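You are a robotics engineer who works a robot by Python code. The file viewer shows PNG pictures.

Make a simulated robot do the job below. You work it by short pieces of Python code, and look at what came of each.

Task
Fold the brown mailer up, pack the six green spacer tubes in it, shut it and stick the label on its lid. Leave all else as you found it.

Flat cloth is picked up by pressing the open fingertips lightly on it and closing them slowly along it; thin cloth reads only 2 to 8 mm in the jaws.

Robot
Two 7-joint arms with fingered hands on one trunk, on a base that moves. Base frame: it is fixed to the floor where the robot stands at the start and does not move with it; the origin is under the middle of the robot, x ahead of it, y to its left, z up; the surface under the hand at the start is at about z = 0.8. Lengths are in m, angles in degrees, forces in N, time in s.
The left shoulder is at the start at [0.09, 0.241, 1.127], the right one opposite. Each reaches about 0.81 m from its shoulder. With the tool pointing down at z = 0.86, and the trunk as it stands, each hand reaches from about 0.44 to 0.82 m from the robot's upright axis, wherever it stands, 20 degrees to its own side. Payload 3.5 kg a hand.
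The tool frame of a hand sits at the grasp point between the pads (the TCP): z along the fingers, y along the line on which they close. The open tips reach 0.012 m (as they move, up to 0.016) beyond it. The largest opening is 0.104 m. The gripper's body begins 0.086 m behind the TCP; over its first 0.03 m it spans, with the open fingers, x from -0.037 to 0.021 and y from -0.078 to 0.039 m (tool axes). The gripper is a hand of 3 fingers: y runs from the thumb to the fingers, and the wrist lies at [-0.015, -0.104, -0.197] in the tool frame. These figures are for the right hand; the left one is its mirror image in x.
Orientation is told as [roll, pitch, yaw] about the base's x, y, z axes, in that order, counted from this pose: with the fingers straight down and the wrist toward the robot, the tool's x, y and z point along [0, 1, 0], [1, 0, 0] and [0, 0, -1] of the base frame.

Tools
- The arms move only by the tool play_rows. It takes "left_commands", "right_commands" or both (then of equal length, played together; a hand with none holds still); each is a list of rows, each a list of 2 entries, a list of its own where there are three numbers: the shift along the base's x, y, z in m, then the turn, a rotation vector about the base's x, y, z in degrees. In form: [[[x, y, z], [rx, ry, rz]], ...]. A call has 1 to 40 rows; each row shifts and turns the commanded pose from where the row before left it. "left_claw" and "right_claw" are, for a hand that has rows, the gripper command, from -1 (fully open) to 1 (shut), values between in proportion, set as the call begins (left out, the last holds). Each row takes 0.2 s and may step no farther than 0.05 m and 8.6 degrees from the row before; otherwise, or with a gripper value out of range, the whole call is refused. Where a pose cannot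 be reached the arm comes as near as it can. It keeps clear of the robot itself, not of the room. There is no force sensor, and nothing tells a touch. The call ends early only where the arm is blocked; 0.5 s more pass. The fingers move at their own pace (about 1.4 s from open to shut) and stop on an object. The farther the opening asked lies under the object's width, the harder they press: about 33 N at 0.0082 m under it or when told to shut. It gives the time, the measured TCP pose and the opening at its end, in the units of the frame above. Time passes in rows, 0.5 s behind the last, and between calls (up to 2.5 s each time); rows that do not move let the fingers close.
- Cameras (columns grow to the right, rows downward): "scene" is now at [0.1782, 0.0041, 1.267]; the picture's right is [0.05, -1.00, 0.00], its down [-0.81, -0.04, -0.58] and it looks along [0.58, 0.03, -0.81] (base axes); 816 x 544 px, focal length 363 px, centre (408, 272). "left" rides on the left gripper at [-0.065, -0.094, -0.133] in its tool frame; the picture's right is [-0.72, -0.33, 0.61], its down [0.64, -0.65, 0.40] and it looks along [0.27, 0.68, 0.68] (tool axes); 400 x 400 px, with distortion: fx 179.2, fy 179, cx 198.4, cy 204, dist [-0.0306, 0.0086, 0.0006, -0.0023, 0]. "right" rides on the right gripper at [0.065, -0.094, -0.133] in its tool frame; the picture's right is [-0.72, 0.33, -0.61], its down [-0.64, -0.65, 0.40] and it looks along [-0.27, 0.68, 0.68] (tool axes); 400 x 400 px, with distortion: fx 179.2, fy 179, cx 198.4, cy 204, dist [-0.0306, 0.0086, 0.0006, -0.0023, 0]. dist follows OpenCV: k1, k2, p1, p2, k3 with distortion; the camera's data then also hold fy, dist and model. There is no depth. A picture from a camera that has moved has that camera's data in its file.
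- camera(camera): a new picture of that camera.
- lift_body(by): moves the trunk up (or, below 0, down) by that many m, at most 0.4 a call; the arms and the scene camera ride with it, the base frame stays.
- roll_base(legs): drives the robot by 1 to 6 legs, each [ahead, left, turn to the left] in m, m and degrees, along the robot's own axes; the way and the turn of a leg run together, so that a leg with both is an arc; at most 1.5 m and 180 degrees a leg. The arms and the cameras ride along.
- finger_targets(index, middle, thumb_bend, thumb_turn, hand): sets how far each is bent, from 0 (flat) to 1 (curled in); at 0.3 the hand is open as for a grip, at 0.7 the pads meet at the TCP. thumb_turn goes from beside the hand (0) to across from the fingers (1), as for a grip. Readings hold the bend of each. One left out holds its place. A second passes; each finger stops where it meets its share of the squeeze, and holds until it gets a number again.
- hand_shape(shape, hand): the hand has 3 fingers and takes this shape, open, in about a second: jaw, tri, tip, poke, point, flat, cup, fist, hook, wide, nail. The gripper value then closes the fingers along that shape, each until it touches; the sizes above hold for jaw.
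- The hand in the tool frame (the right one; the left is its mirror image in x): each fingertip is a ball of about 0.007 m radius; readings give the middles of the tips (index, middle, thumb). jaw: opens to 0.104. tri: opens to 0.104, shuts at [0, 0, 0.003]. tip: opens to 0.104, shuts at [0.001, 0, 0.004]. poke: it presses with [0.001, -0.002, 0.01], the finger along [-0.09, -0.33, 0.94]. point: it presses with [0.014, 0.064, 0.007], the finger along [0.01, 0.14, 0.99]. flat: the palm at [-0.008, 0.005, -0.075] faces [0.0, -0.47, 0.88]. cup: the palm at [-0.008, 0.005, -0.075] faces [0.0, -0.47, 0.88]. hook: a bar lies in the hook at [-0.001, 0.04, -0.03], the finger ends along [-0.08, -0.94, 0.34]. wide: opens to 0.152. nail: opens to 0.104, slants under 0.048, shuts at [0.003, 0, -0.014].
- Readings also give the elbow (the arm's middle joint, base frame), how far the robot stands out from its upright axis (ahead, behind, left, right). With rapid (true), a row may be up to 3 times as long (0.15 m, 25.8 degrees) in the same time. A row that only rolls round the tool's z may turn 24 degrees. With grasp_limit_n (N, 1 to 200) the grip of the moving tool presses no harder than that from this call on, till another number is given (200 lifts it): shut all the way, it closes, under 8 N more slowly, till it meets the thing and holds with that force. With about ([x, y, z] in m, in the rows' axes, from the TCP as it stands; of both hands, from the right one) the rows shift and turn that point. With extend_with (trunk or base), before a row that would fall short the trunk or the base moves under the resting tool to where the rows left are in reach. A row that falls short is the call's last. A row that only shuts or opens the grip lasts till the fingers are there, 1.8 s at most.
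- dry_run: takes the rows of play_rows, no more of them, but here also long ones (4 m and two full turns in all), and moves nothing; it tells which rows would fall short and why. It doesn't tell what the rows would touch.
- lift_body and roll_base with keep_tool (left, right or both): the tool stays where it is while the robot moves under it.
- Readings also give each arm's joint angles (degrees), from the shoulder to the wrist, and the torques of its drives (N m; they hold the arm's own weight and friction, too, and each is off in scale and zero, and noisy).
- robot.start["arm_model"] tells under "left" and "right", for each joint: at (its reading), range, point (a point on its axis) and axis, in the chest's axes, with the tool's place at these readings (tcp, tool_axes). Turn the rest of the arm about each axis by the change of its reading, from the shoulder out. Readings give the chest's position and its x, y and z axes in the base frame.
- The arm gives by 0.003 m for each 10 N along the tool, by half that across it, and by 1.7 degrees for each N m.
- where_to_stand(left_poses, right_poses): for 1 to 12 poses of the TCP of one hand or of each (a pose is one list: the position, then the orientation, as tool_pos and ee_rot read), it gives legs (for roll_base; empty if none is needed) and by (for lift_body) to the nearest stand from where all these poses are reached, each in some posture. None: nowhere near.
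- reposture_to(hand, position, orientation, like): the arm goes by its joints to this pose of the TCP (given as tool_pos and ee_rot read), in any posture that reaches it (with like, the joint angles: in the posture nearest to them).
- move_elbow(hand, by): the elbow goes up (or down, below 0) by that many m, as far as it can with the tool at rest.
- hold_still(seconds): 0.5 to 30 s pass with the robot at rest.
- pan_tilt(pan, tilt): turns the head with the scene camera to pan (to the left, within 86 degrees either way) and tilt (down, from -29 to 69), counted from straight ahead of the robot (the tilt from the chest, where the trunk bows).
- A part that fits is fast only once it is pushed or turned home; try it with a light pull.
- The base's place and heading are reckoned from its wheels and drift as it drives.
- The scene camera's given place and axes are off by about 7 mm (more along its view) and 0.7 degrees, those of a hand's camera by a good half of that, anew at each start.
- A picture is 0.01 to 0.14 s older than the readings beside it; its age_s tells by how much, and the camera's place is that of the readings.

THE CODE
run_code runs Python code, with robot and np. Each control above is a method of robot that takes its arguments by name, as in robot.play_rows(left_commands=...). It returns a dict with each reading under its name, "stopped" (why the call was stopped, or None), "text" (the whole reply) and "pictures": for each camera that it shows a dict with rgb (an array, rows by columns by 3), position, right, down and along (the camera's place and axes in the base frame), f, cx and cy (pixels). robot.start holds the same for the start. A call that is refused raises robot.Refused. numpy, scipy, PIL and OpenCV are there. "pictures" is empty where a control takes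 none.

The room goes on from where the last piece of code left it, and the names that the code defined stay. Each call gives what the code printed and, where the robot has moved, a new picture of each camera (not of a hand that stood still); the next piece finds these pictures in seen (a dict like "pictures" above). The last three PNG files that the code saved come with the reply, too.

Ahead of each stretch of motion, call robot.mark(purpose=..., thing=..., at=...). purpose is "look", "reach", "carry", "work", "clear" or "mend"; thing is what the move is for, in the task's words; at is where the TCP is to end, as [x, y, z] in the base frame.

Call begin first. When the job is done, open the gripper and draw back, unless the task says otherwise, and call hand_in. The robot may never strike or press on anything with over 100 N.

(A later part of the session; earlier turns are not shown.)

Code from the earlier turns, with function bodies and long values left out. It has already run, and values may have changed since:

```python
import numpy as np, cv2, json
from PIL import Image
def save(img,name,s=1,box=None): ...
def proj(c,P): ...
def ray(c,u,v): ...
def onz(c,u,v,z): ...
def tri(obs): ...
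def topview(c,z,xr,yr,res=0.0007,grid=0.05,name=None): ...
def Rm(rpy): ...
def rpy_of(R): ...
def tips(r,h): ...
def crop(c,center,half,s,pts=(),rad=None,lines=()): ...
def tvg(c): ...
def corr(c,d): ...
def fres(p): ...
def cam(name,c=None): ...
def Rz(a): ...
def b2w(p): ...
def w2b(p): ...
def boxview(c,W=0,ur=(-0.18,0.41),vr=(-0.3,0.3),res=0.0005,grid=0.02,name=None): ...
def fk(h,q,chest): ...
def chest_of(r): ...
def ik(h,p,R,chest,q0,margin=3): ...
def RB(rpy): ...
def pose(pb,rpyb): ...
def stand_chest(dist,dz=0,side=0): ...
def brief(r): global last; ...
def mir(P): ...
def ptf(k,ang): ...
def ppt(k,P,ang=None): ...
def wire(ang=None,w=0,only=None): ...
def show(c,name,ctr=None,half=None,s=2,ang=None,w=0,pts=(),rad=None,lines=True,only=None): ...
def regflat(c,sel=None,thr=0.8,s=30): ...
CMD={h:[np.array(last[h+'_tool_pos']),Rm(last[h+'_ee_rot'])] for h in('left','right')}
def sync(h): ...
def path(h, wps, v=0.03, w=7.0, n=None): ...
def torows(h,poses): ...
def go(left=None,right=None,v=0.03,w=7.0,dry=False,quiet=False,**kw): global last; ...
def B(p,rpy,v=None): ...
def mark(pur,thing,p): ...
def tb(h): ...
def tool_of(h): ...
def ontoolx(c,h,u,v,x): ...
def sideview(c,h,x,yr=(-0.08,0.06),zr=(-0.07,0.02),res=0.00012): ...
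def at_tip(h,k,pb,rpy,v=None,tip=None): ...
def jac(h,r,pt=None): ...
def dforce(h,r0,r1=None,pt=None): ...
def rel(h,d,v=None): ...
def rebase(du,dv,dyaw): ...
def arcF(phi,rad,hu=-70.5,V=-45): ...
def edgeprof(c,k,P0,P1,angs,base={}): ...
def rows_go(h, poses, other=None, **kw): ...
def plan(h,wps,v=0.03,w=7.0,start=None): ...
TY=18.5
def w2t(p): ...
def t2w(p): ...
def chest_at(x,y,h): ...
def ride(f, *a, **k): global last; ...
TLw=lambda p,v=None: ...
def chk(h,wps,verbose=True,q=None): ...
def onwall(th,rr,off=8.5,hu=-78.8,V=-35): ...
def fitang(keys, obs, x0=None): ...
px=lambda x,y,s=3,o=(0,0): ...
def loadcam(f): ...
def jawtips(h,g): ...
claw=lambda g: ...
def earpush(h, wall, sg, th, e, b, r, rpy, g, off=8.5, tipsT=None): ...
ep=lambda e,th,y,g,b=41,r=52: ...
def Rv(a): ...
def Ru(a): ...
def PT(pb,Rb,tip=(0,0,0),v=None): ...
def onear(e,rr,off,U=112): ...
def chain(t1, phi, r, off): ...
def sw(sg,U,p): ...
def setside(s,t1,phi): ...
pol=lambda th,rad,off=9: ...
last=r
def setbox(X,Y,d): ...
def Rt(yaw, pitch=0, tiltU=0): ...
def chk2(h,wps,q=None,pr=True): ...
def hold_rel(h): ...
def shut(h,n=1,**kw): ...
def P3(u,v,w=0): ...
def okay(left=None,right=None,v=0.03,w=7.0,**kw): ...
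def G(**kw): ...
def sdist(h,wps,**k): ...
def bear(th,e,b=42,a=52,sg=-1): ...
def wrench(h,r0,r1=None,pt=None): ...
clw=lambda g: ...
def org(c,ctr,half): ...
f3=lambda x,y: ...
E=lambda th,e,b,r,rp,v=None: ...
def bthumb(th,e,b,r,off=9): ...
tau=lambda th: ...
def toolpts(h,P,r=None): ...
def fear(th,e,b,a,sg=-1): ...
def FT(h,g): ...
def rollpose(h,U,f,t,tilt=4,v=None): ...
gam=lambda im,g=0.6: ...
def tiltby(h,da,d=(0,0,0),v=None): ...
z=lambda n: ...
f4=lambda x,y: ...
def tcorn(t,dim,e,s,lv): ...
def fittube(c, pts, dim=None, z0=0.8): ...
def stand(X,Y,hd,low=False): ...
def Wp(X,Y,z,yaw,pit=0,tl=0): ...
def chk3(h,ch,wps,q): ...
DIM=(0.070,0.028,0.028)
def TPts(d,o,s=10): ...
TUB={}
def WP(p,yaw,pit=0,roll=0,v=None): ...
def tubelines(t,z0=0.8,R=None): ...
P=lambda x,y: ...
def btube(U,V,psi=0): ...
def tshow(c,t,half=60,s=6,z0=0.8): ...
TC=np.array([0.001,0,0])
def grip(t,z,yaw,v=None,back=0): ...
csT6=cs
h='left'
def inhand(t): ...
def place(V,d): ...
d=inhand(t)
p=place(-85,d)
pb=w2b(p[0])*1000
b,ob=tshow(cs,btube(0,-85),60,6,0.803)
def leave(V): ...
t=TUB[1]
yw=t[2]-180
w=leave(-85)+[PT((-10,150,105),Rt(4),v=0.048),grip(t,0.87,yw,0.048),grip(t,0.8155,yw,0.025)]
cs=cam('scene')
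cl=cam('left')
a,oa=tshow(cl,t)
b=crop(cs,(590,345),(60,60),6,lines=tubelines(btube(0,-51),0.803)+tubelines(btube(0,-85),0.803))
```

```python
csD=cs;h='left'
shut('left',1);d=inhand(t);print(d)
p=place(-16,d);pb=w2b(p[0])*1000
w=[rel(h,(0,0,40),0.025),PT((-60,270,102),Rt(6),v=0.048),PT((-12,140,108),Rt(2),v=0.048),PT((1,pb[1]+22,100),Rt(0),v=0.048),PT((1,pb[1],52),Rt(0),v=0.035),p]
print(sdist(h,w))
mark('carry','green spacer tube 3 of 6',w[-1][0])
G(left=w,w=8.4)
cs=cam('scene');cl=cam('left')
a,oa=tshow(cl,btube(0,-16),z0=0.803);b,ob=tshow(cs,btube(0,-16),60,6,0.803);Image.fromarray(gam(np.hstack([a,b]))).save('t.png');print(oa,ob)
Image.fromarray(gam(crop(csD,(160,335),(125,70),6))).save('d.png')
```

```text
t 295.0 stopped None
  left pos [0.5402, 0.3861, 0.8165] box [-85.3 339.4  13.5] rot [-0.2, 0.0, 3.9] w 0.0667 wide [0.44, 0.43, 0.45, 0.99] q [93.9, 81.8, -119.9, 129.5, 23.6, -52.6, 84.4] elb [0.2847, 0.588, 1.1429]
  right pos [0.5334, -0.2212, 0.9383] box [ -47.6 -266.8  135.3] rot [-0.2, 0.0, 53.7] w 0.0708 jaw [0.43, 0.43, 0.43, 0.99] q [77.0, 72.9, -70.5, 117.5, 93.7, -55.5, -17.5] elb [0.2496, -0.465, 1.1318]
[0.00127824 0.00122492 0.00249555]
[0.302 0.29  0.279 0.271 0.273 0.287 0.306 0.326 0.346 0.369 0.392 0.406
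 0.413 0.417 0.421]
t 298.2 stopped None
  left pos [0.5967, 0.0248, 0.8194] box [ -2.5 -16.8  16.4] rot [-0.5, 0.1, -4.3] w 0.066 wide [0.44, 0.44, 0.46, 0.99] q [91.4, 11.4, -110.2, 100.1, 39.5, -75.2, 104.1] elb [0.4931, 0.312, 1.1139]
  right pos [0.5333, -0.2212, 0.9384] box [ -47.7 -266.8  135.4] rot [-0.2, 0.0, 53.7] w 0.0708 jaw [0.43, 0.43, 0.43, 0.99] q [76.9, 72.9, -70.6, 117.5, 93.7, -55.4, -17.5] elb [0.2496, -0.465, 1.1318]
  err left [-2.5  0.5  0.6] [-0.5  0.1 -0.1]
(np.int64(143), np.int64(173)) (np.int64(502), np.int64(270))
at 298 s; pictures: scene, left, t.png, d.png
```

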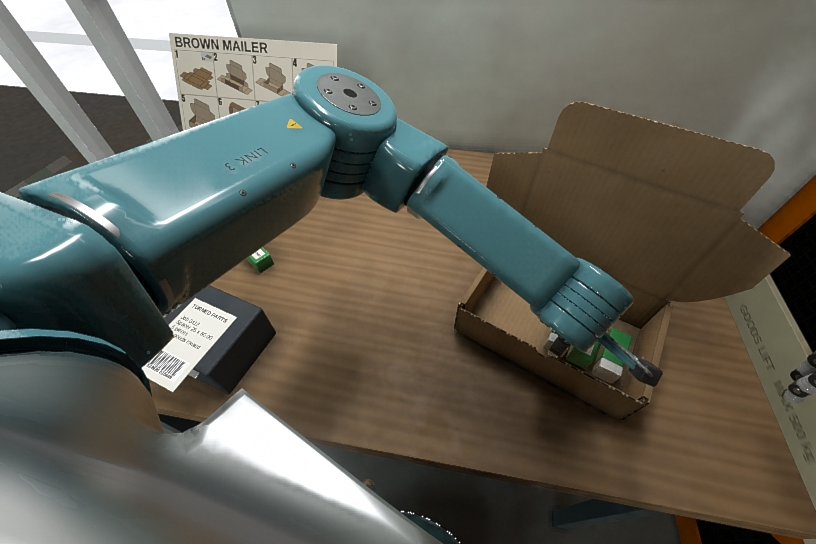

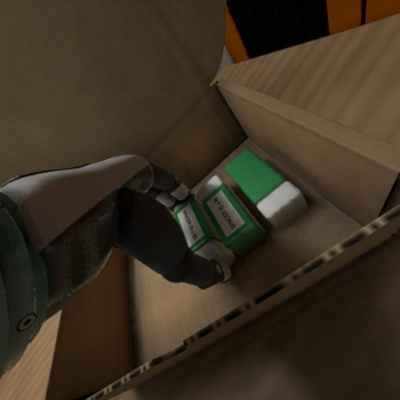

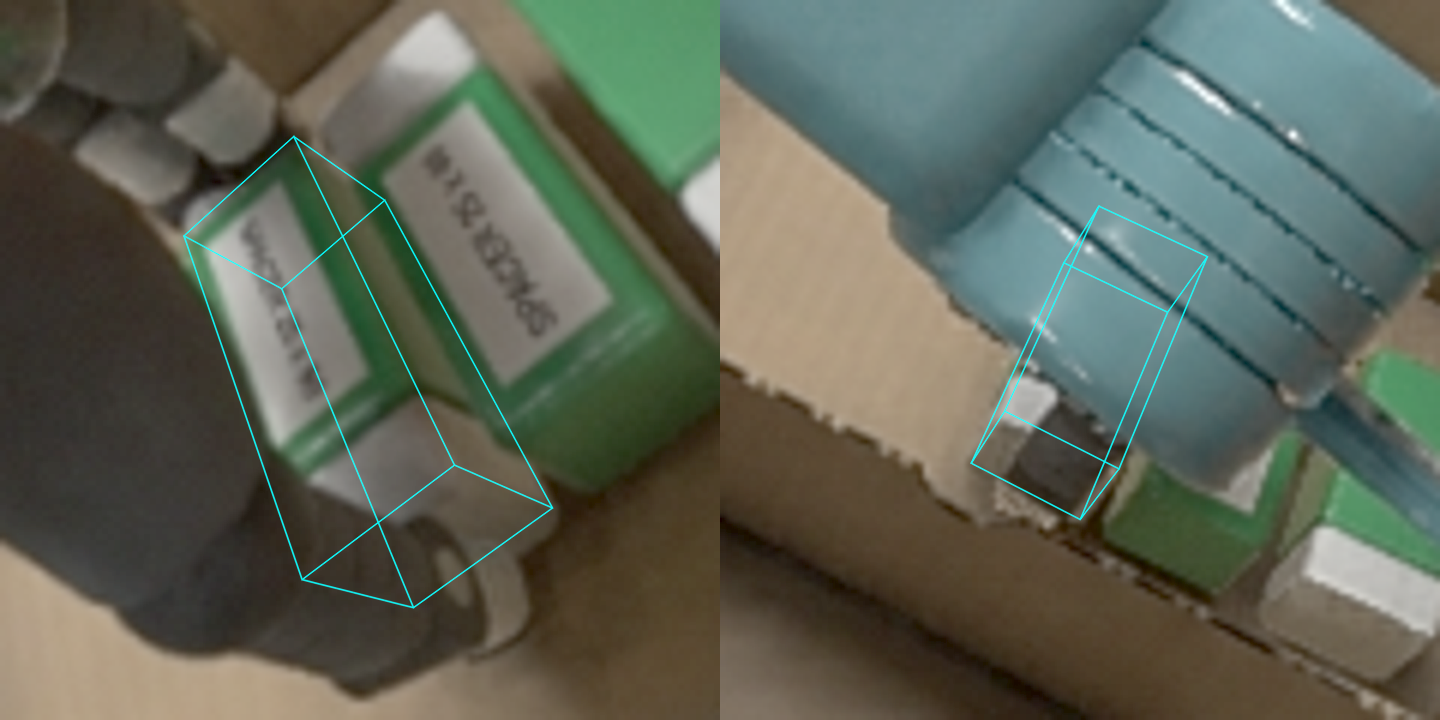

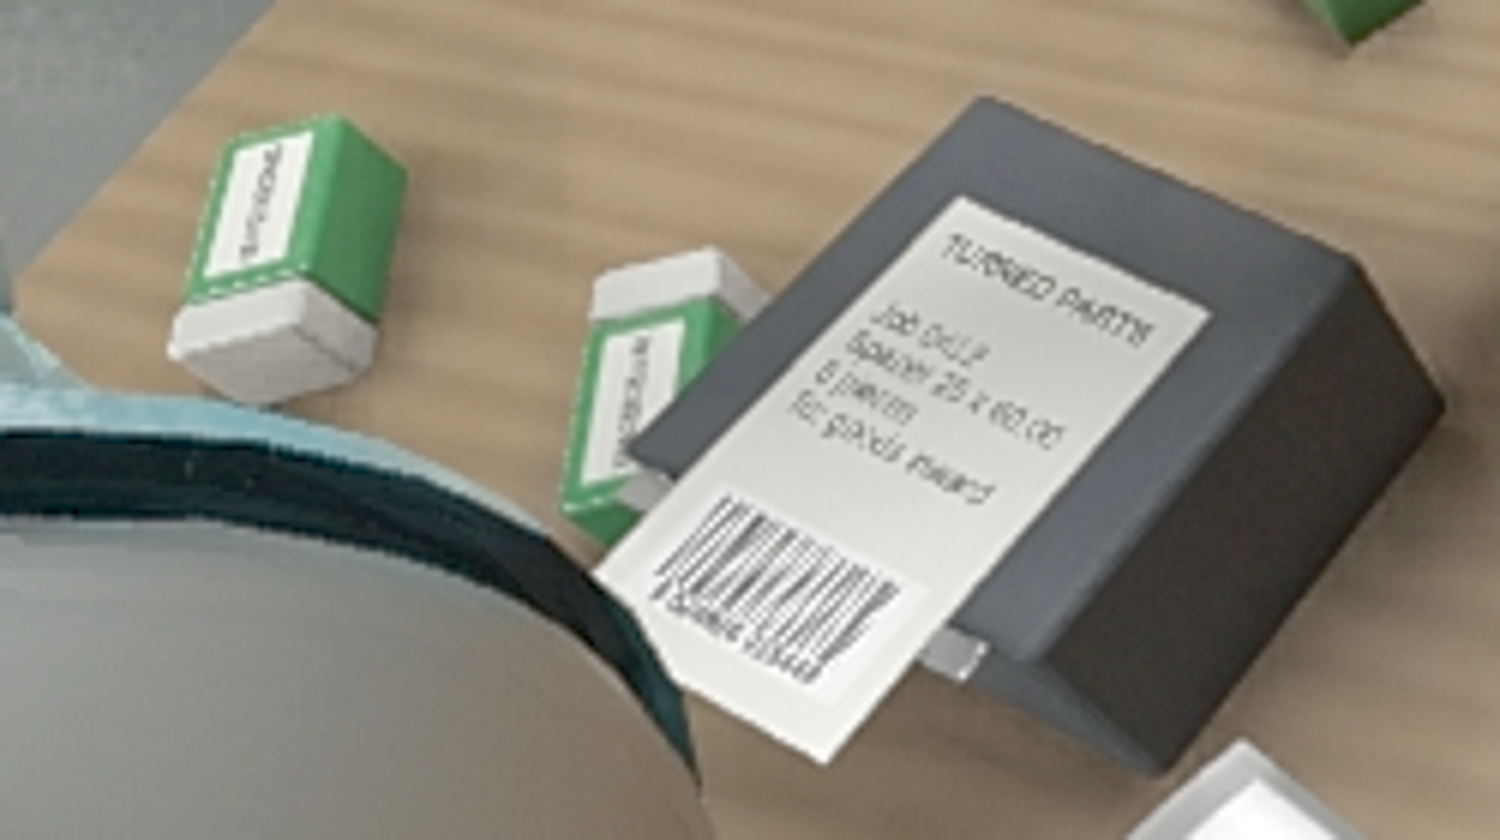

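```python
o=(35,265);P=lambda x,y:np.array(px(x,y,6,o))
TUB[6],e=fittube(csD,TPts([(-1,1,228,140),(-1,1,338,112),(-1,0,408,172),(1,1,166,350),(1,1,300,322),(1,0,372,368),(1,0,245,408)],o,6),DIM);print(TUB[6],e,w2t([*TUB[6][:2],.8]),TUB[6][2]-TY)
x,e=fittube(csD,[(1,1,P(985,93)),(1,1,P(1353,256)),(-1,1,P(1030,662)),(-1,1,P(625,450)),(1,0,P(1447,403)),(-1,0,P(1158,778))]);print('disp',x,e,w2t([x[0],x[1],.8]),x[2]-TY);DISP=x
LB=[onz(csD,*P(*q),0.8+x[5]+0.001) for q in[(963,196),(1211,314),(826,766),(594,577)]]
print([w2t(p).round(4) for p in LB],[round(np.linalg.norm(LB[i]-LB[(i+1)%4]),4) for i in range(4)])
print([w2t(tcorn(x[:3],x[3:],e,s,1)).round(3) for e in(1,-1) for s in(1,-1)])
pp=[onz(csD,*P(*q),0.828) for q in[(595,278),(716,245),(559,510)]]
d=pp[0]-pp[2];a=np.arctan2(d[1],d[0]);print(TUB[5],np.array([*((pp[0]+pp[2])/2+0.014*np.array([np.sin(a),-np.cos(a),0]))[:2],np.degrees(a)]))
h='left'
mark('clear','green spacer tube 3 of 6',CMD[h][0]+[0,0,0.08])
shut('left',1,c=clw(90))
t=TUB[3];yw=t[2]
w=leave(-17)[1:]+[PT((-20,170,108),Rt(25),v=0.048),PT((-100,400,105),Rt(65),v=0.048),grip(t,0.865,yw,0.048),grip(t,0.816,yw,0.025)]
print(sdist(h,w));chk2(h,w)
mark('reach','green spacer tube 4 of 6',w[-1][0])
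G(left=w,w=8.4)
cs=cam('scene');cl=cam('left')
a,oa=tshow(cl,t);b=crop(cs,(570,340),(60,60),6,lines=tubelines(btube(0,-51),0.803)+tubelines(btube(0,-16),0.803));Image.fromarray(gam(np.hstack([a,b]))).save('t.png');print(oa,inhand(t))
```

```text
[   0.2722469     0.70928759 -131.2596952 ] 0.9561543299915343 [0.11827541 1.02808598 0.        ] -149.7596952037754
disp [0.33236838 0.47098103 4.34865923 0.1082586  0.11642374 0.0706735 ] 0.8348761899594024 [0.09967425 0.78301741 0.        ] -14.151340769161674
[array([0.1369, 0.8141, 0.0717]), array([0.1169, 0.7398, 0.0717]), array([0.0049, 0.7673, 0.0717]), array([0.0331, 0.8396, 0.0717])] [np.float64(0.077), np.float64(0.1154), np.float64(0.0776), np.float64(0.1069)]
[array([0.166, 0.826, 0.071]), array([0.138, 0.713, 0.071]), array([0.061, 0.853, 0.071]), array([0.033, 0.74 , 0.071])]
[ 0.29170138  0.58231142 46.37209987] [ 0.2918017   0.58248756 47.28449793]
t 299.4 stopped None
  left pos [0.5968, 0.0251, 0.8197] box [ -2.4 -16.5  16.7] rot [-0.5, 0.1, -4.2] w 0.0903 wide [0.35, 0.35, 0.35, 0.98] q [91.4, 11.5, -110.2, 100.1, 39.6, -75.2, 104.1] elb [0.4965, 0.3116, 1.1172]
  right pos [0.5333, -0.2212, 0.9383] box [ -47.7 -266.8  135.3] rot [-0.2, 0.0, 53.7] w 0.0708 jaw [0.43, 0.43, 0.43, 0.99] q [76.9, 72.9, -70.6, 117.5, 93.7, -55.4, -17.5] elb [0.2496, -0.465, 1.1318]
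[0.421 0.41  0.39  0.368 0.348 0.331 0.317 0.302 0.291 0.284 0.281 0.283
 0.289 0.3   0.316 0.325 0.336]
    l [ -0. -17.  52.] [  95.   12. -107.  102.   44.  -78.  102.] 0.0 elb [0.2  0.58 0.34]
    l [ 0.  5. 98.] [ 101.   17. -104.  108.   49.  -80.   99.] 0.0 elb [0.21 0.61 0.37]
    l [-20. 170. 108.] [ 103.   41. -106.  125.   50.  -91.  113.] 0.0 elb [0.21 0.73 0.37]
    l [-100.  400.  105.] [ 103.   79. -109.  133.   49.  -98.  121.] 0.0 elb [0.11 0.9  0.36]
    l [-146.  500.   62.] [  99.   92. -113.  126.   44.  -90.  121.] 0.0 elb [0.04 0.94 0.35]
    l [-146.  500.   13.] [  94.   88. -117.  121.   39.  -83.  128.] 0.0 elb [0.06 0.93 0.35]
t 303.1 stopped None
  left pos [0.4893, 0.5538, 0.8175] box [-148.3  502.9   14.5] rot [-0.1, 0.0, 75.6] w 0.0911 wide [0.35, 0.35, 0.35, 0.98] q [93.0, 88.9, -116.0, 121.6, 39.0, -83.2, 126.9] elb [0.2477, 0.5966, 1.1466]
  right pos [0.5333, -0.2213, 0.9384] box [ -47.7 -266.9  135.4] rot [-0.2, 0.0, 53.7] w 0.0708 jaw [0.43, 0.43, 0.43, 0.99] q [77.1, 72.9, -70.5, 117.6, 93.8, -55.6, -17.4] elb [0.2502, -0.4704, 1.1279]
  err left [-2.3  3.   1.5] [-0.  -0.1 -0.1]
(np.int64(146), np.int64(177)) [-0.00177273 -0.00256785  0.0035031 ]
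at 303 s; pictures: scene, left, t.png
```

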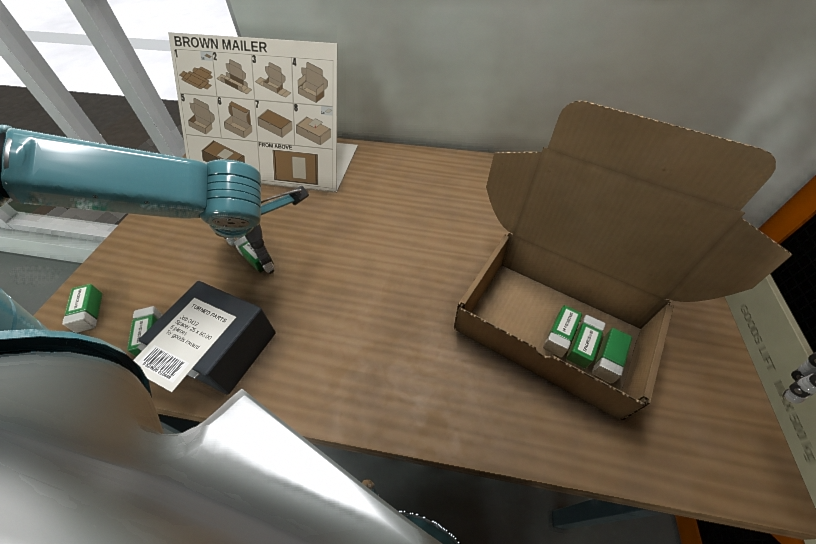

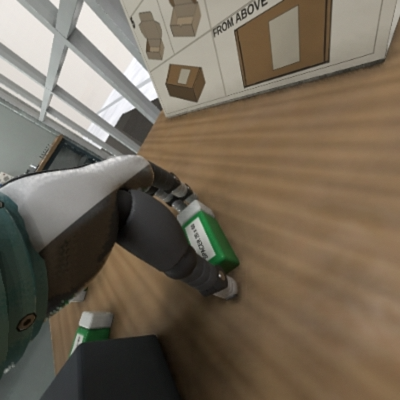

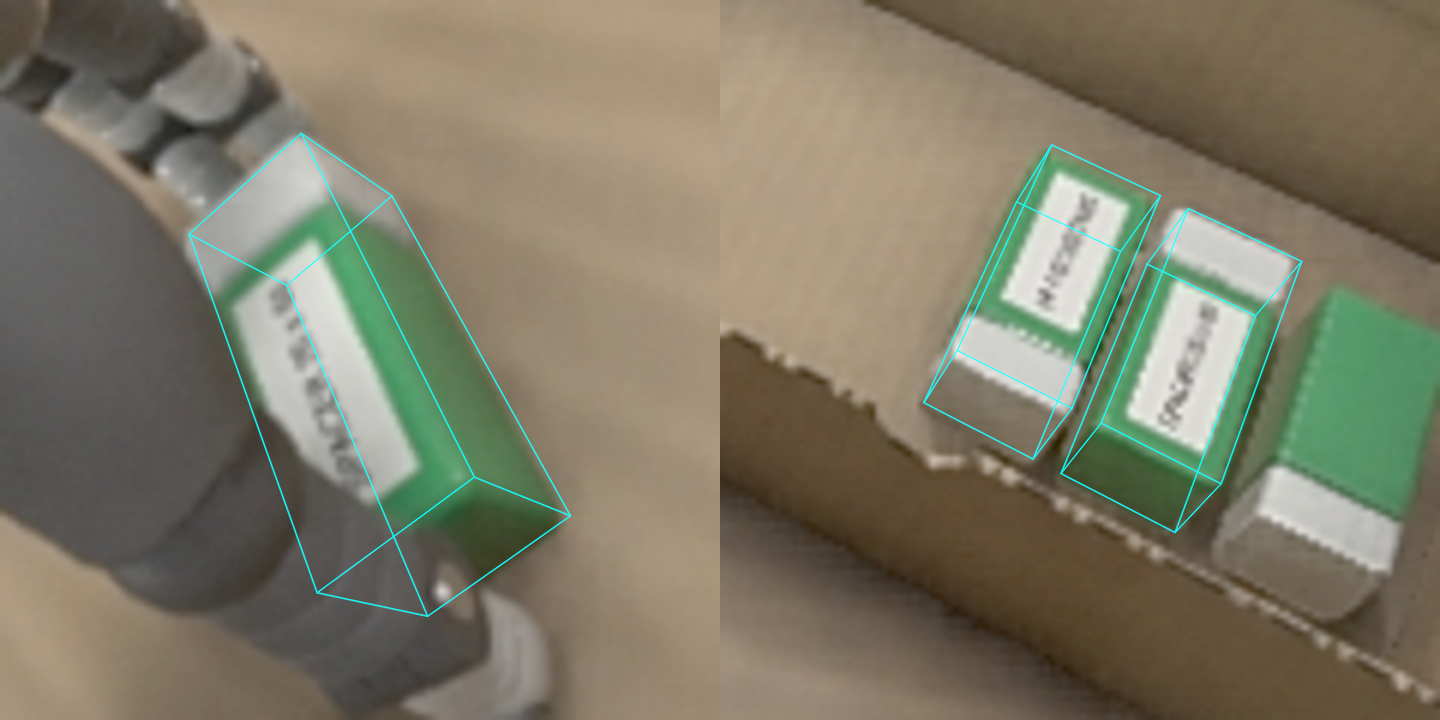

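```python
h='left'
shut('left',1);d=inhand(t);print(d)
p=place(18.5,d);pb=w2b(p[0])*1000
w=[rel(h,(6,-4,42),0.025),PT((-100,400,108),Rt(65),v=0.048),PT((-18,170,110),Rt(22),v=0.048),PT((1,pb[1]+22,100),Rt(0),v=0.048),PT((1,pb[1],52),Rt(0),v=0.035),p]
print(sdist(h,w))
mark('carry','green spacer tube 4 of 6',w[-1][0])
G(left=w,w=8.4)
cs=cam('scene');cl=cam('left')
a,oa=tshow(cl,btube(0,18.5),z0=0.803);b,ob=tshow(cs,btube(0,18.5),60,6,0.803);Image.fromarray(gam(np.hstack([a,b]))).save('t.png');print(oa,ob)
def gripr(t,z,yaw,roll,up=0,v=None):
    R=Rm([roll,0,yaw]);x=(np.array([t[0],t[1],z])-R@np.array([0.001,0,0])+Rz(yaw)@[0,-0.003*np.sin(np.radians(roll)),0]-up*R[:,2],R);return x if v is None else x+(v,)
t=TUB[5];t[2]=46.8;yw=t[2]
w5=leave(18)[1:]+[PT((-40,190,112),Rt(14),v=0.048),WP([0.40,0.47,0.93],32,0,-10,v=0.048),gripr(t,0.8175,yw,-18,0.105,0.048),gripr(t,0.8175,yw,-18,0.04,0.035),gripr(t,0.8175,yw,-18,0,0.018)]
print(sdist(h,w5));chk2(h,w5);print(okay(left=w5,w=8.4))
```

```text
t 304.6 stopped None
  left pos [0.4895, 0.5539, 0.8178] box [-148.1  503.    14.8] rot [-0.2, 0.0, 75.6] w 0.0682 wide [0.45, 0.44, 0.43, 0.99] q [93.1, 88.9, -116.0, 121.6, 38.9, -83.1, 126.9] elb [0.2455, 0.5994, 1.15]
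  right pos [0.5334, -0.2212, 0.9383] box [ -47.6 -266.8  135.3] rot [-0.2, 0.0, 53.7] w 0.0708 jaw [0.43, 0.43, 0.43, 0.99] q [77.1, 72.9, -70.5, 117.6, 93.8, -55.6, -17.4] elb [0.2502, -0.4704, 1.1279]
[-0.00159672 -0.00271444  0.0038056 ]
[0.335 0.326 0.315 0.298 0.286 0.28  0.279 0.281 0.287 0.297 0.309 0.323
 0.336 0.352 0.37  0.384 0.392 0.396 0.401]
t 308.2 stopped None
  left pos [0.6005, 0.0614, 0.8217] box [-1.4 20.  18.7] rot [-0.1, 0.0, -4.1] w 0.0656 wide [0.45, 0.45, 0.45, 0.99] q [91.9, 18.0, -110.8, 104.8, 38.1, -74.3, 103.0] elb [0.4907, 0.3462, 1.1201]
  right pos [0.5334, -0.2212, 0.9383] box [ -47.6 -266.8  135.3] rot [-0.2, 0.0, 53.7] w 0.0708 jaw [0.43, 0.43, 0.43, 0.99] q [76.8, 72.8, -70.7, 117.4, 93.6, -55.3, -17.6] elb [0.2491, -0.4685, 1.1327]
  err left [-1.4 -0.1  1.6] [-0.1  0.   0.1]
(np.int64(146), np.int64(173)) (np.int64(481), np.int64(260))
[0.401 0.391 0.372 0.346 0.32  0.298 0.27  0.237 0.208 0.188 0.177 0.178
 0.19  0.207 0.233 0.265 0.294 0.296 0.3   0.304 0.309]
    l [-0. 18. 52.] [  96.   19. -108.  107.   43.  -77.  101.] 0.0 elb [0.21 0.62 0.34]
    l [-0. 40. 98.] [ 101.   24. -106.  113.   48.  -78.   98.] 0.0 elb [0.22 0.64 0.37]
    l [-40. 190. 112.] [ 104.   51. -108.  132.   46.  -83.  102.] 0.0 elb [0.19 0.78 0.38]
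    l [-231.  413.  127.] [ 125.  138. -112.  143.   65.  -71.   45.] 33.8 elb [-0.16  0.94  0.27]
    l [-373.  537.  115.] [  41.  146. -112.  131.   90.   22.   38.] 0.0 elb [-0.14  0.89  0.56]
    l [-357.  525.   53.] [  39.  131. -116.  130.  112.   33.   17.] 0.0 elb [-0.08  0.93  0.51]
    l [-347.  517.   15.] [  40.  122. -118.  127.  119.   39.   10.] 0.0 elb [-0.06  0.94  0.48]
left hand would fall short: row 8, 9, 10, 11, 12, 13, 14, 15, 16 (row 8: joint 4 at its end (1 is at the shoulder); short by 0.046 m and 4.0 degrees; another posture of the arm reaches the last pose; with extend_with the robot looks for a place from which the rows are in reach)
left fingertips at the last pose, as now bent (base frame): [[0.322, 0.606, 0.816], [0.311, 0.617, 0.811], [0.262, 0.551, 0.815]]
False
at 308 s; pictures: scene, left, t.png
```

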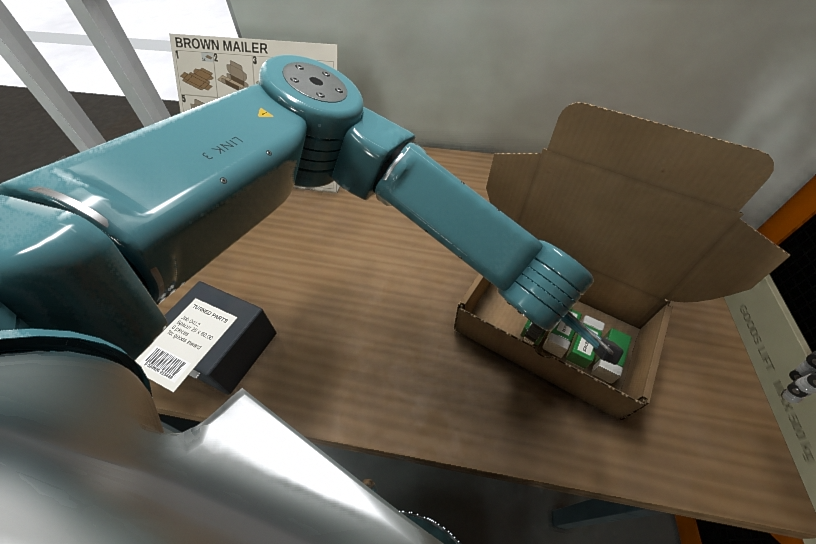

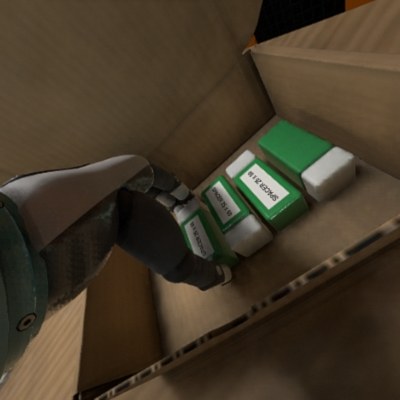

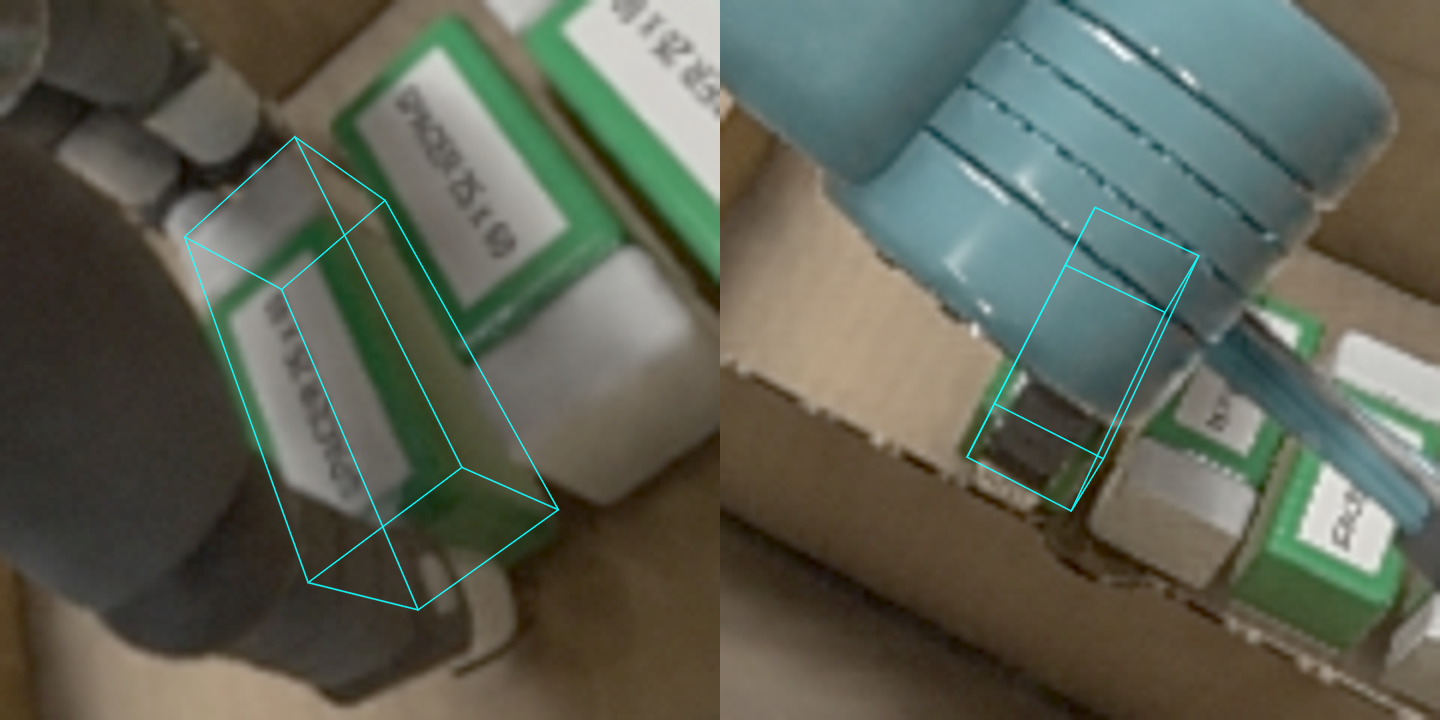

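```python
def TW(X,Y,z,yaw,roll=0,pit=0,v=None):
    p=t2w([X,Y,0]);p[2]=z;return WP(p,TY+yaw,pit,roll,v)
w5=leave(19)[1:]+[TW(0.285,0.53,0.912,-12,0,v=0.048),TW(0.29,0.76,0.91,14,-5,v=0.048),TW(0.205,0.91,0.905,26,-14,v=0.048),gripr(t,0.8175,yw,-18,0.06,0.04),gripr(t,0.8175,yw,-18,0,0.02)]
print(sdist(h,w5));
q=np.array(last['left_joint angles']);ch=chest_of(last)
for x in plan(h,w5,w=8.4)[::2]+[w5[-1]]:
    q,e=ik(h,x[0],x[1],ch,q,margin=1);print(w2t(x[0]).round(3),q.round(),round(e,1),w2t(fk(h,q,ch)[2][3]).round(2))
print(okay(left=w5,w=8.4))
```

```text
[0.401 0.39  0.371 0.347 0.325 0.308 0.297 0.287 0.277 0.274 0.277 0.288
 0.288 0.29  0.3   0.316 0.303 0.297 0.296 0.299 0.304 0.309]
[0.225 0.308 0.055] [  96.   19. -108.  107.   42.  -77.  101.] 0.0 [0.21 0.62 0.34]
[0.244 0.368 0.103] [ 102.   31. -107.  119.   47.  -78.   99.] 0.0 [0.22 0.68 0.37]
[0.267 0.46  0.108] [ 104.   49. -109.  128.   45.  -76.   96.] 0.0 [0.2  0.77 0.38]
[0.286 0.554 0.112] [ 106.   68. -111.  133.   44.  -73.   89.] 0.0 [0.15 0.86 0.37]
[0.288 0.649 0.111] [ 106.   87. -111.  136.   42.  -70.   85.] 0.0 [0.07 0.92 0.36]
[0.29  0.745 0.11 ] [ 106.  103. -110.  132.   45.  -65.   78.] 0.0 [-0.01  0.96  0.35]
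[0.251 0.83  0.108] [ 103.  123. -108.  132.   49.  -54.   68.] 0.0 [-0.11  0.96  0.35]
[0.202 0.91  0.104] [  99.  138. -106.  126.   61.  -41.   53.] 0.0 [-0.19  0.95  0.36]
[0.126 0.915 0.085] [  76.  146. -113.  130.   46.  -14.   71.] 0.0 [-0.22  0.92  0.45]
[0.091 0.912 0.056] [  74.  146. -123.  130.   -8.   -8.  121.] 0.1 [-0.22  0.92  0.45]
[0.096 0.901 0.018] [  82.  142. -130.  127.  -11.  -13.  120.] 0.0 [-0.21  0.93  0.42]
[0.096 0.901 0.018] [  82.  142. -130.  127.  -11.  -13.  120.] 0.0 [-0.21  0.93  0.42]
True
at 308 s; pictures: scene
```

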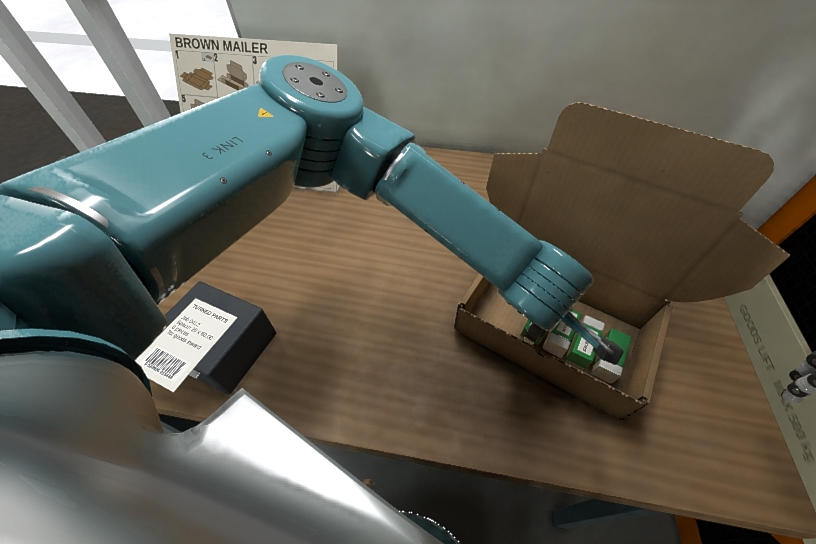

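```python
mark('clear','green spacer tube 4 of 6',CMD[h][0]+[0,0,0.08])
shut('left',1,c=clw(88))
mark('reach','green spacer tube 5 of 6',w5[-1][0])
G(left=w5,w=8.4)
cs=cam('scene');cl=cam('left')
a,oa=tshow(cl,t);b=crop(cs,(560,335),(60,60),6,lines=tubelines(btube(0,18.5),0.803)+tubelines(btube(0,-16),0.803));Image.fromarray(gam(np.hstack([a,b]))).save('t.png');print(oa,inhand(t))
show(cl,'h.png',None,None,3,lines=False)
```

```text
t 309.4 stopped None
  left pos [0.6003, 0.0616, 0.8221] box [-1.6 20.2 19.1] rot [-0.1, 0.0, -4.1] w 0.0874 wide [0.36, 0.36, 0.37, 0.98] q [91.9, 18.1, -110.8, 104.9, 38.1, -74.3, 103.0] elb [0.4907, 0.3462, 1.1201]
  right pos [0.5333, -0.2213, 0.9383] box [ -47.7 -266.9  135.3] rot [-0.2, 0.0, 53.7] w 0.0708 jaw [0.43, 0.43, 0.43, 0.99] q [76.8, 72.8, -70.7, 117.4, 93.6, -55.3, -17.6] elb [0.2491, -0.4685, 1.1327]
t 314.8 stopped None
  left pos [0.2905, 0.5817, 0.8182] box [-348.6  516.2   15.2] rot [-18.1, -0.1, 47.1] w 0.0874 wide [0.36, 0.36, 0.37, 0.98] q [72.8, 136.5, -129.8, 127.8, -39.2, -17.7, 153.4] elb [0.0211, 0.5366, 1.2387]
  right pos [0.5333, -0.2212, 0.9384] box [ -47.7 -266.8  135.4] rot [-0.2, 0.0, 53.7] w 0.0708 jaw [0.43, 0.43, 0.43, 0.99] q [76.8, 72.8, -70.7, 117.4, 93.6, -55.3, -17.6] elb [0.2491, -0.4685, 1.1327]
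  err left [-1.2 -0.7  0.4] [ 0.  -0.1  0.3]
(np.int64(144), np.int64(176)) [0.00086463 0.00125836 0.00413837]
at 315 s; pictures: scene, left, t.png, h.png
```

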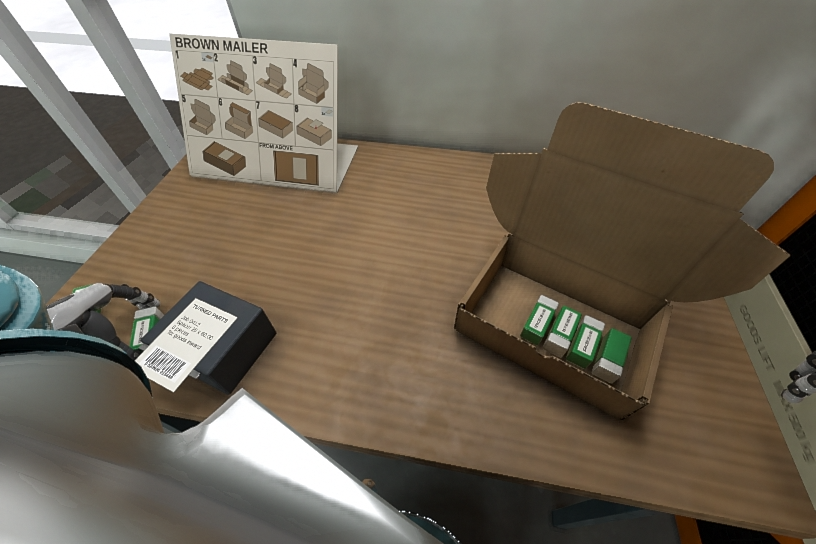

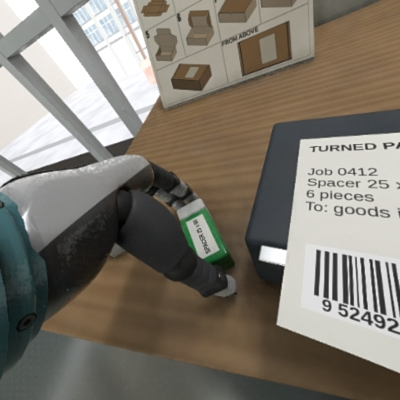

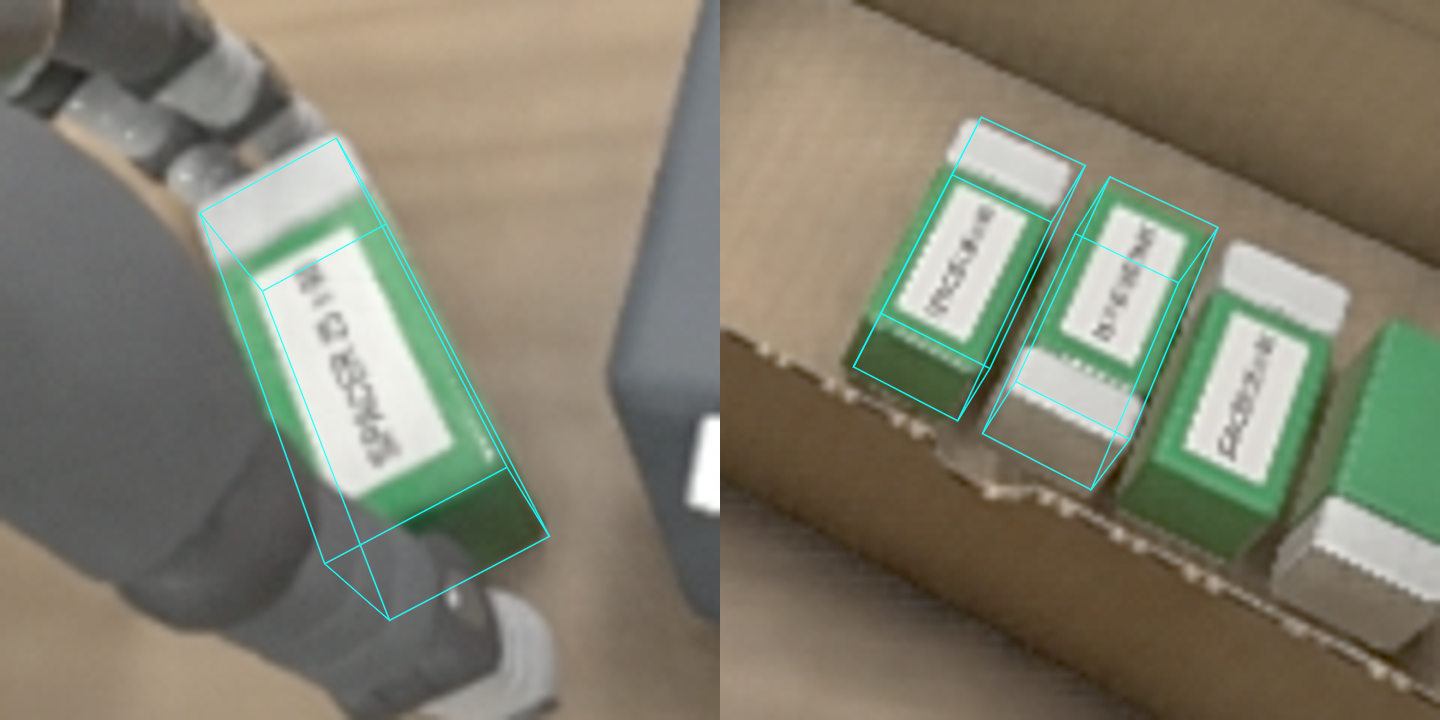

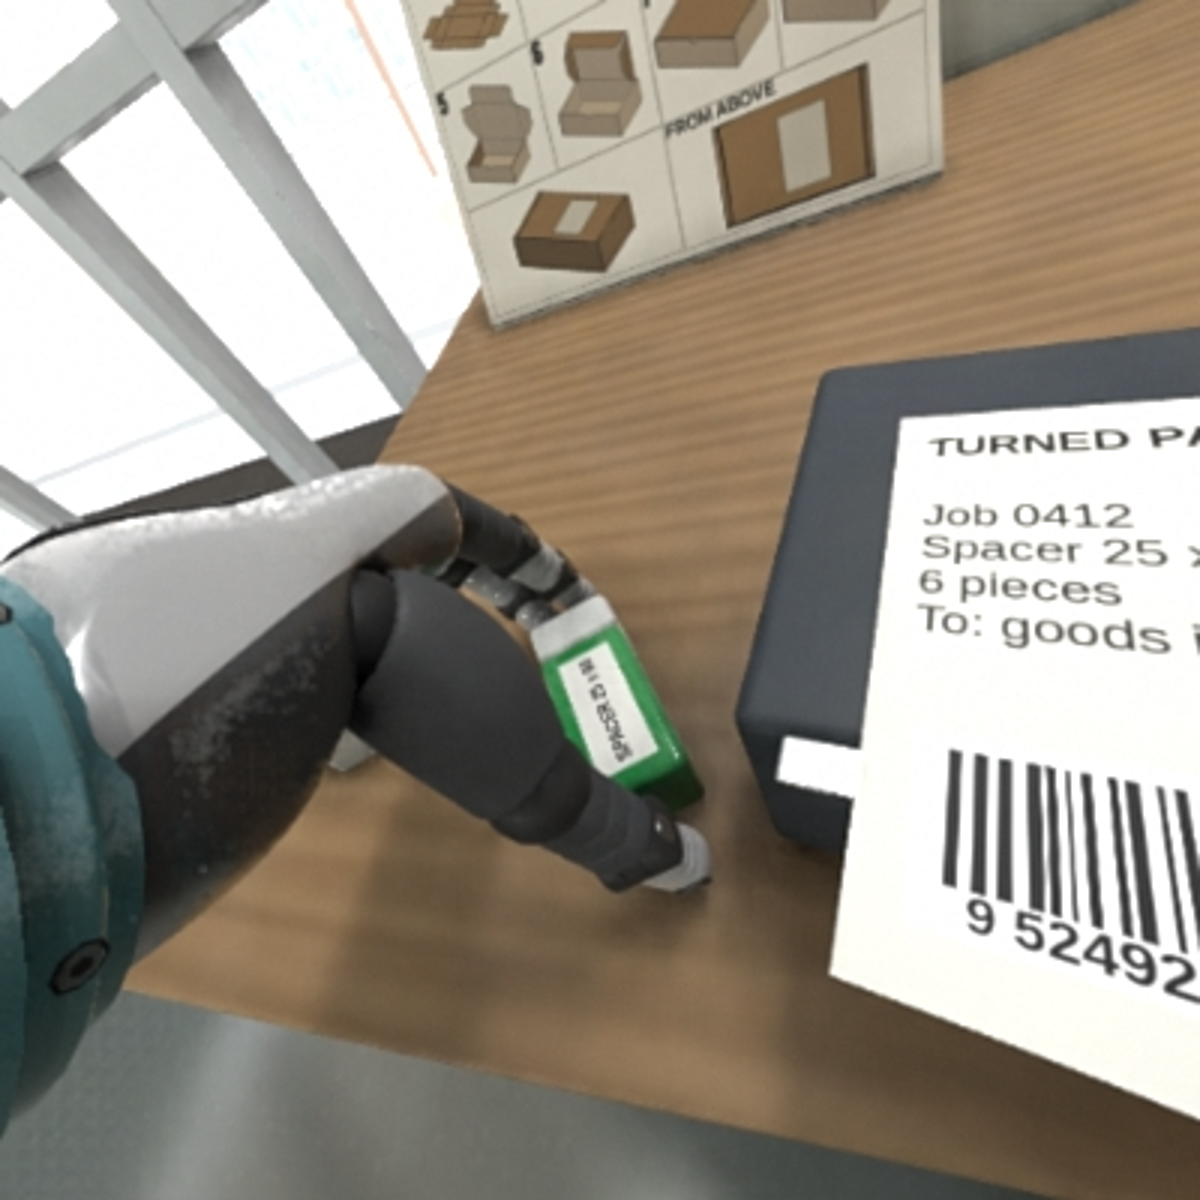

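```python
clLabel=cl;csCard=cs;h='left'
shut('left',1)
off=(np.array(last['left_tool_pos'])-[t[0],t[1],0.814])@Rz(yw)*1000;print(off)
V=55+off[1];Rb=Rm([-18,0,0])
w=[gripr(t,0.8175,yw,-18,0.065,0.025),TW(0.205,0.915,0.912,26,-18,v=0.04),TW(0.295,0.76,0.917,14,-18,v=0.048),TW(0.29,0.53,0.915,-12,-18,v=0.048),PT((1,V+26,102),Rb,v=0.048),PT((1,V+3,54),Rb,v=0.035),PT((1,V,14+off[2]-0.7),Rb,v=0.014)]
print(sdist(h,w))
mark('carry','green spacer tube 5 of 6',w[-1][0])
G(left=w,w=8.4)
cs=cam('scene');cl=cam('left')
a,oa=tshow(cl,btube(0,55),z0=0.803);b,ob=tshow(cs,btube(0,55),60,6,0.803);Image.fromarray(gam(np.hstack([a,b]))).save('t.png');print(oa,ob)
Image.fromarray(crop(csCard,(255,112),(90,85),8)).save('card.png')
```

```text
t 316.1 stopped None
  left pos [0.2904, 0.5816, 0.8184] box [-348.7  516.1   15.4] rot [-18.1, -0.1, 47.0] w 0.0671 wide [0.45, 0.44, 0.44, 0.99] q [72.7, 136.5, -129.8, 127.8, -39.2, -17.7, 153.3] elb [0.0219, 0.5393, 1.2423]
  right pos [0.5333, -0.2213, 0.9383] box [ -47.7 -266.9  135.3] rot [-0.2, 0.0, 53.7] w 0.0708 jaw [0.43, 0.43, 0.43, 0.99] q [76.8, 72.8, -70.7, 117.4, 93.6, -55.3, -17.6] elb [0.2491, -0.4685, 1.1327]
[-1.40945946  0.46165978  4.4       ]
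[0.309 0.302 0.298 0.297 0.304 0.316 0.322 0.31  0.304 0.304 0.299 0.29
 0.286 0.288 0.296 0.301 0.309 0.322 0.339 0.351 0.36  0.366 0.372]
left hand would fall short: row 19, 20, 21, 22 (row 19: joint 1, 2 at its end (1 is at the shoulder); short by 0.013 m and 0.0 degrees; another posture of the arm reaches the last pose; with extend_with the robot looks for a place from which the rows are in reach)
left fingertips at the last pose, as now bent (base frame): [[0.643, 0.087, 0.819], [0.645, 0.103, 0.814], [0.562, 0.099, 0.818]]
Traceback (most recent call last):
  File "code145", line 8, in <module>
    G(left=w,w=8.4)
    ~^^^^^^^^^^^^^^
  File "code73", line 9, in G
    if not okay(**kw): raise RuntimeError('not in reach')
                       ^^^^^^^^^^^^^^^^^^^^^^^^^^^^^^^^^^
RuntimeError: not in reach
at 316 s; pictures: scene, left
```

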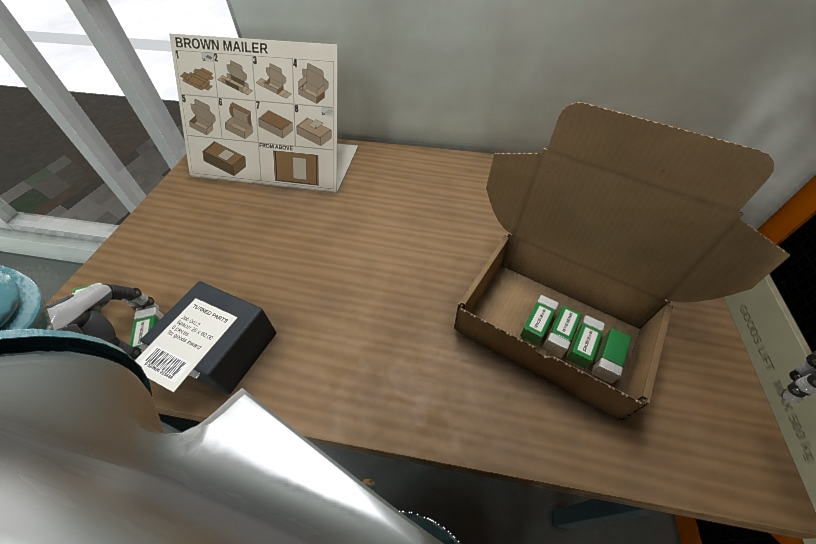

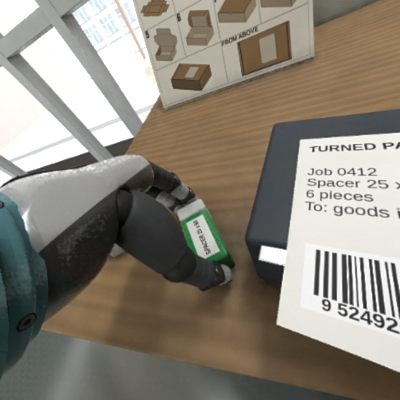

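```python
import io,contextlib
def ok(**kw):
    with contextlib.redirect_stdout(io.StringIO()) as f: r=okay(**kw)
    return r,f.getvalue()[:150]
tail=[PT((1,V+26,102),Rb,v=0.048),PT((1,V+3,54),Rb,v=0.035),PT((1,V,14+off[2]-0.7),Rb,v=0.014)]
head=[gripr(t,0.8175,yw,-18,0.065,0.025)]
var={'a':[TW(0.205,0.915,0.912,26,-12,v=0.04),TW(0.295,0.76,0.917,14,0,v=0.048),TW(0.29,0.53,0.915,-12,-8,v=0.048)],
'b':[TW(0.24,0.93,0.912,26,-14,v=0.04),TW(0.36,0.78,0.917,10,-10,v=0.048),TW(0.33,0.56,0.915,-12,-14,v=0.048)],
'c':[TW(0.205,0.915,0.912,15,-10,v=0.04),TW(0.295,0.76,0.917,-10,-5,v=0.048),TW(0.29,0.53,0.915,-22,-12,v=0.048)],
'd':[TW(0.205,0.915,0.912,26,-10,-15,v=0.04),TW(0.33,0.76,0.917,10,-5,-20,v=0.048),TW(0.31,0.53,0.915,-15,-12,-12,v=0.048)],
'e':[TW(0.205,0.915,0.912,5,-8,v=0.04),TW(0.27,0.76,0.917,-25,0,v=0.048),TW(0.27,0.53,0.915,-28,-10,v=0.048)]}
for k,m in var.items(): print(k,sdist(h,head+m+tail).min(),ok(left=head+m+tail,w=8.4))
```

```text
a 0.28 (False, 'left hand would fall short: row 19, 20, 21, 22 (row 19: joint 1, 2 at its end (1 is at the shoulder); short by 0.013 m and 0.0 degrees; another postur')
b 0.297 (False, 'left hand would fall short: row 21, 22, 23, 24 (row 21: joint 1, 2 at its end (1 is at the shoulder); short by 0.012 m and 0.0 degrees; another postur')
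c 0.297 (False, 'left hand would fall short: row 19, 20, 21, 22 (row 19: joint 1, 2 at its end (1 is at the shoulder); short by 0.013 m and 0.0 degrees; another postur')
d 0.27 (True, '')
e 0.287 (False, 'left hand would fall short: row 19, 20, 21, 22 (row 19: joint 1, 2 at its end (1 is at the shoulder); short by 0.014 m and 0.0 degrees; another postur')
at 316 s; pictures: scene
```

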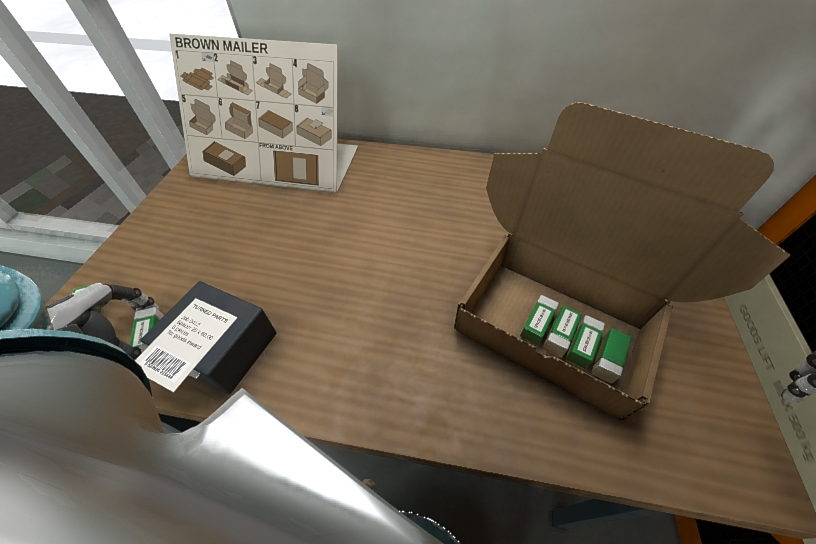

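```python
m=[TW(0.205,0.917,0.916,26,-10,-15,v=0.04),TW(0.33,0.76,0.92,10,-5,-20,v=0.048),TW(0.31,0.53,0.917,-15,-12,-12,v=0.048)]
w=head+m+tail
mark('carry','green spacer tube 5 of 6',w[-1][0])
G(left=w,w=8.4)
cs=cam('scene');cl=cam('left')
a,oa=tshow(cl,btube(0,55),z0=0.803);b,ob=tshow(cs,btube(0,55),60,6,0.803);Image.fromarray(gam(np.hstack([a,b]))).save('t.png');print(oa,ob)
Image.fromarray(crop(csCard,(255,112),(90,85),8)).save('card.png')
```

```text
t 321.2 stopped None
  left pos [0.605, 0.0968, 0.8224] box [ 0.5 55.6 19.4] rot [-18.2, -0.2, -4.2] w 0.0637 wide [0.46, 0.45, 0.46, 1.0] q [47.6, 32.9, -60.2, 112.5, 22.7, -70.6, 72.2] elb [0.3831, 0.4302, 0.9649]
  right pos [0.5334, -0.2213, 0.9383] box [ -47.6 -266.9  135.3] rot [-0.2, 0.0, 53.7] w 0.0708 jaw [0.43, 0.43, 0.43, 0.99] q [76.8, 72.8, -70.7, 117.4, 93.6, -55.3, -17.6] elb [0.2491, -0.4685, 1.1327]
  err left [-0.5  0.2  1.7] [-0.2 -0.2 -0. ]
(np.int64(145), np.int64(177)) (np.int64(459), np.int64(249))
at 321 s; pictures: scene, left, t.png, card.png
```

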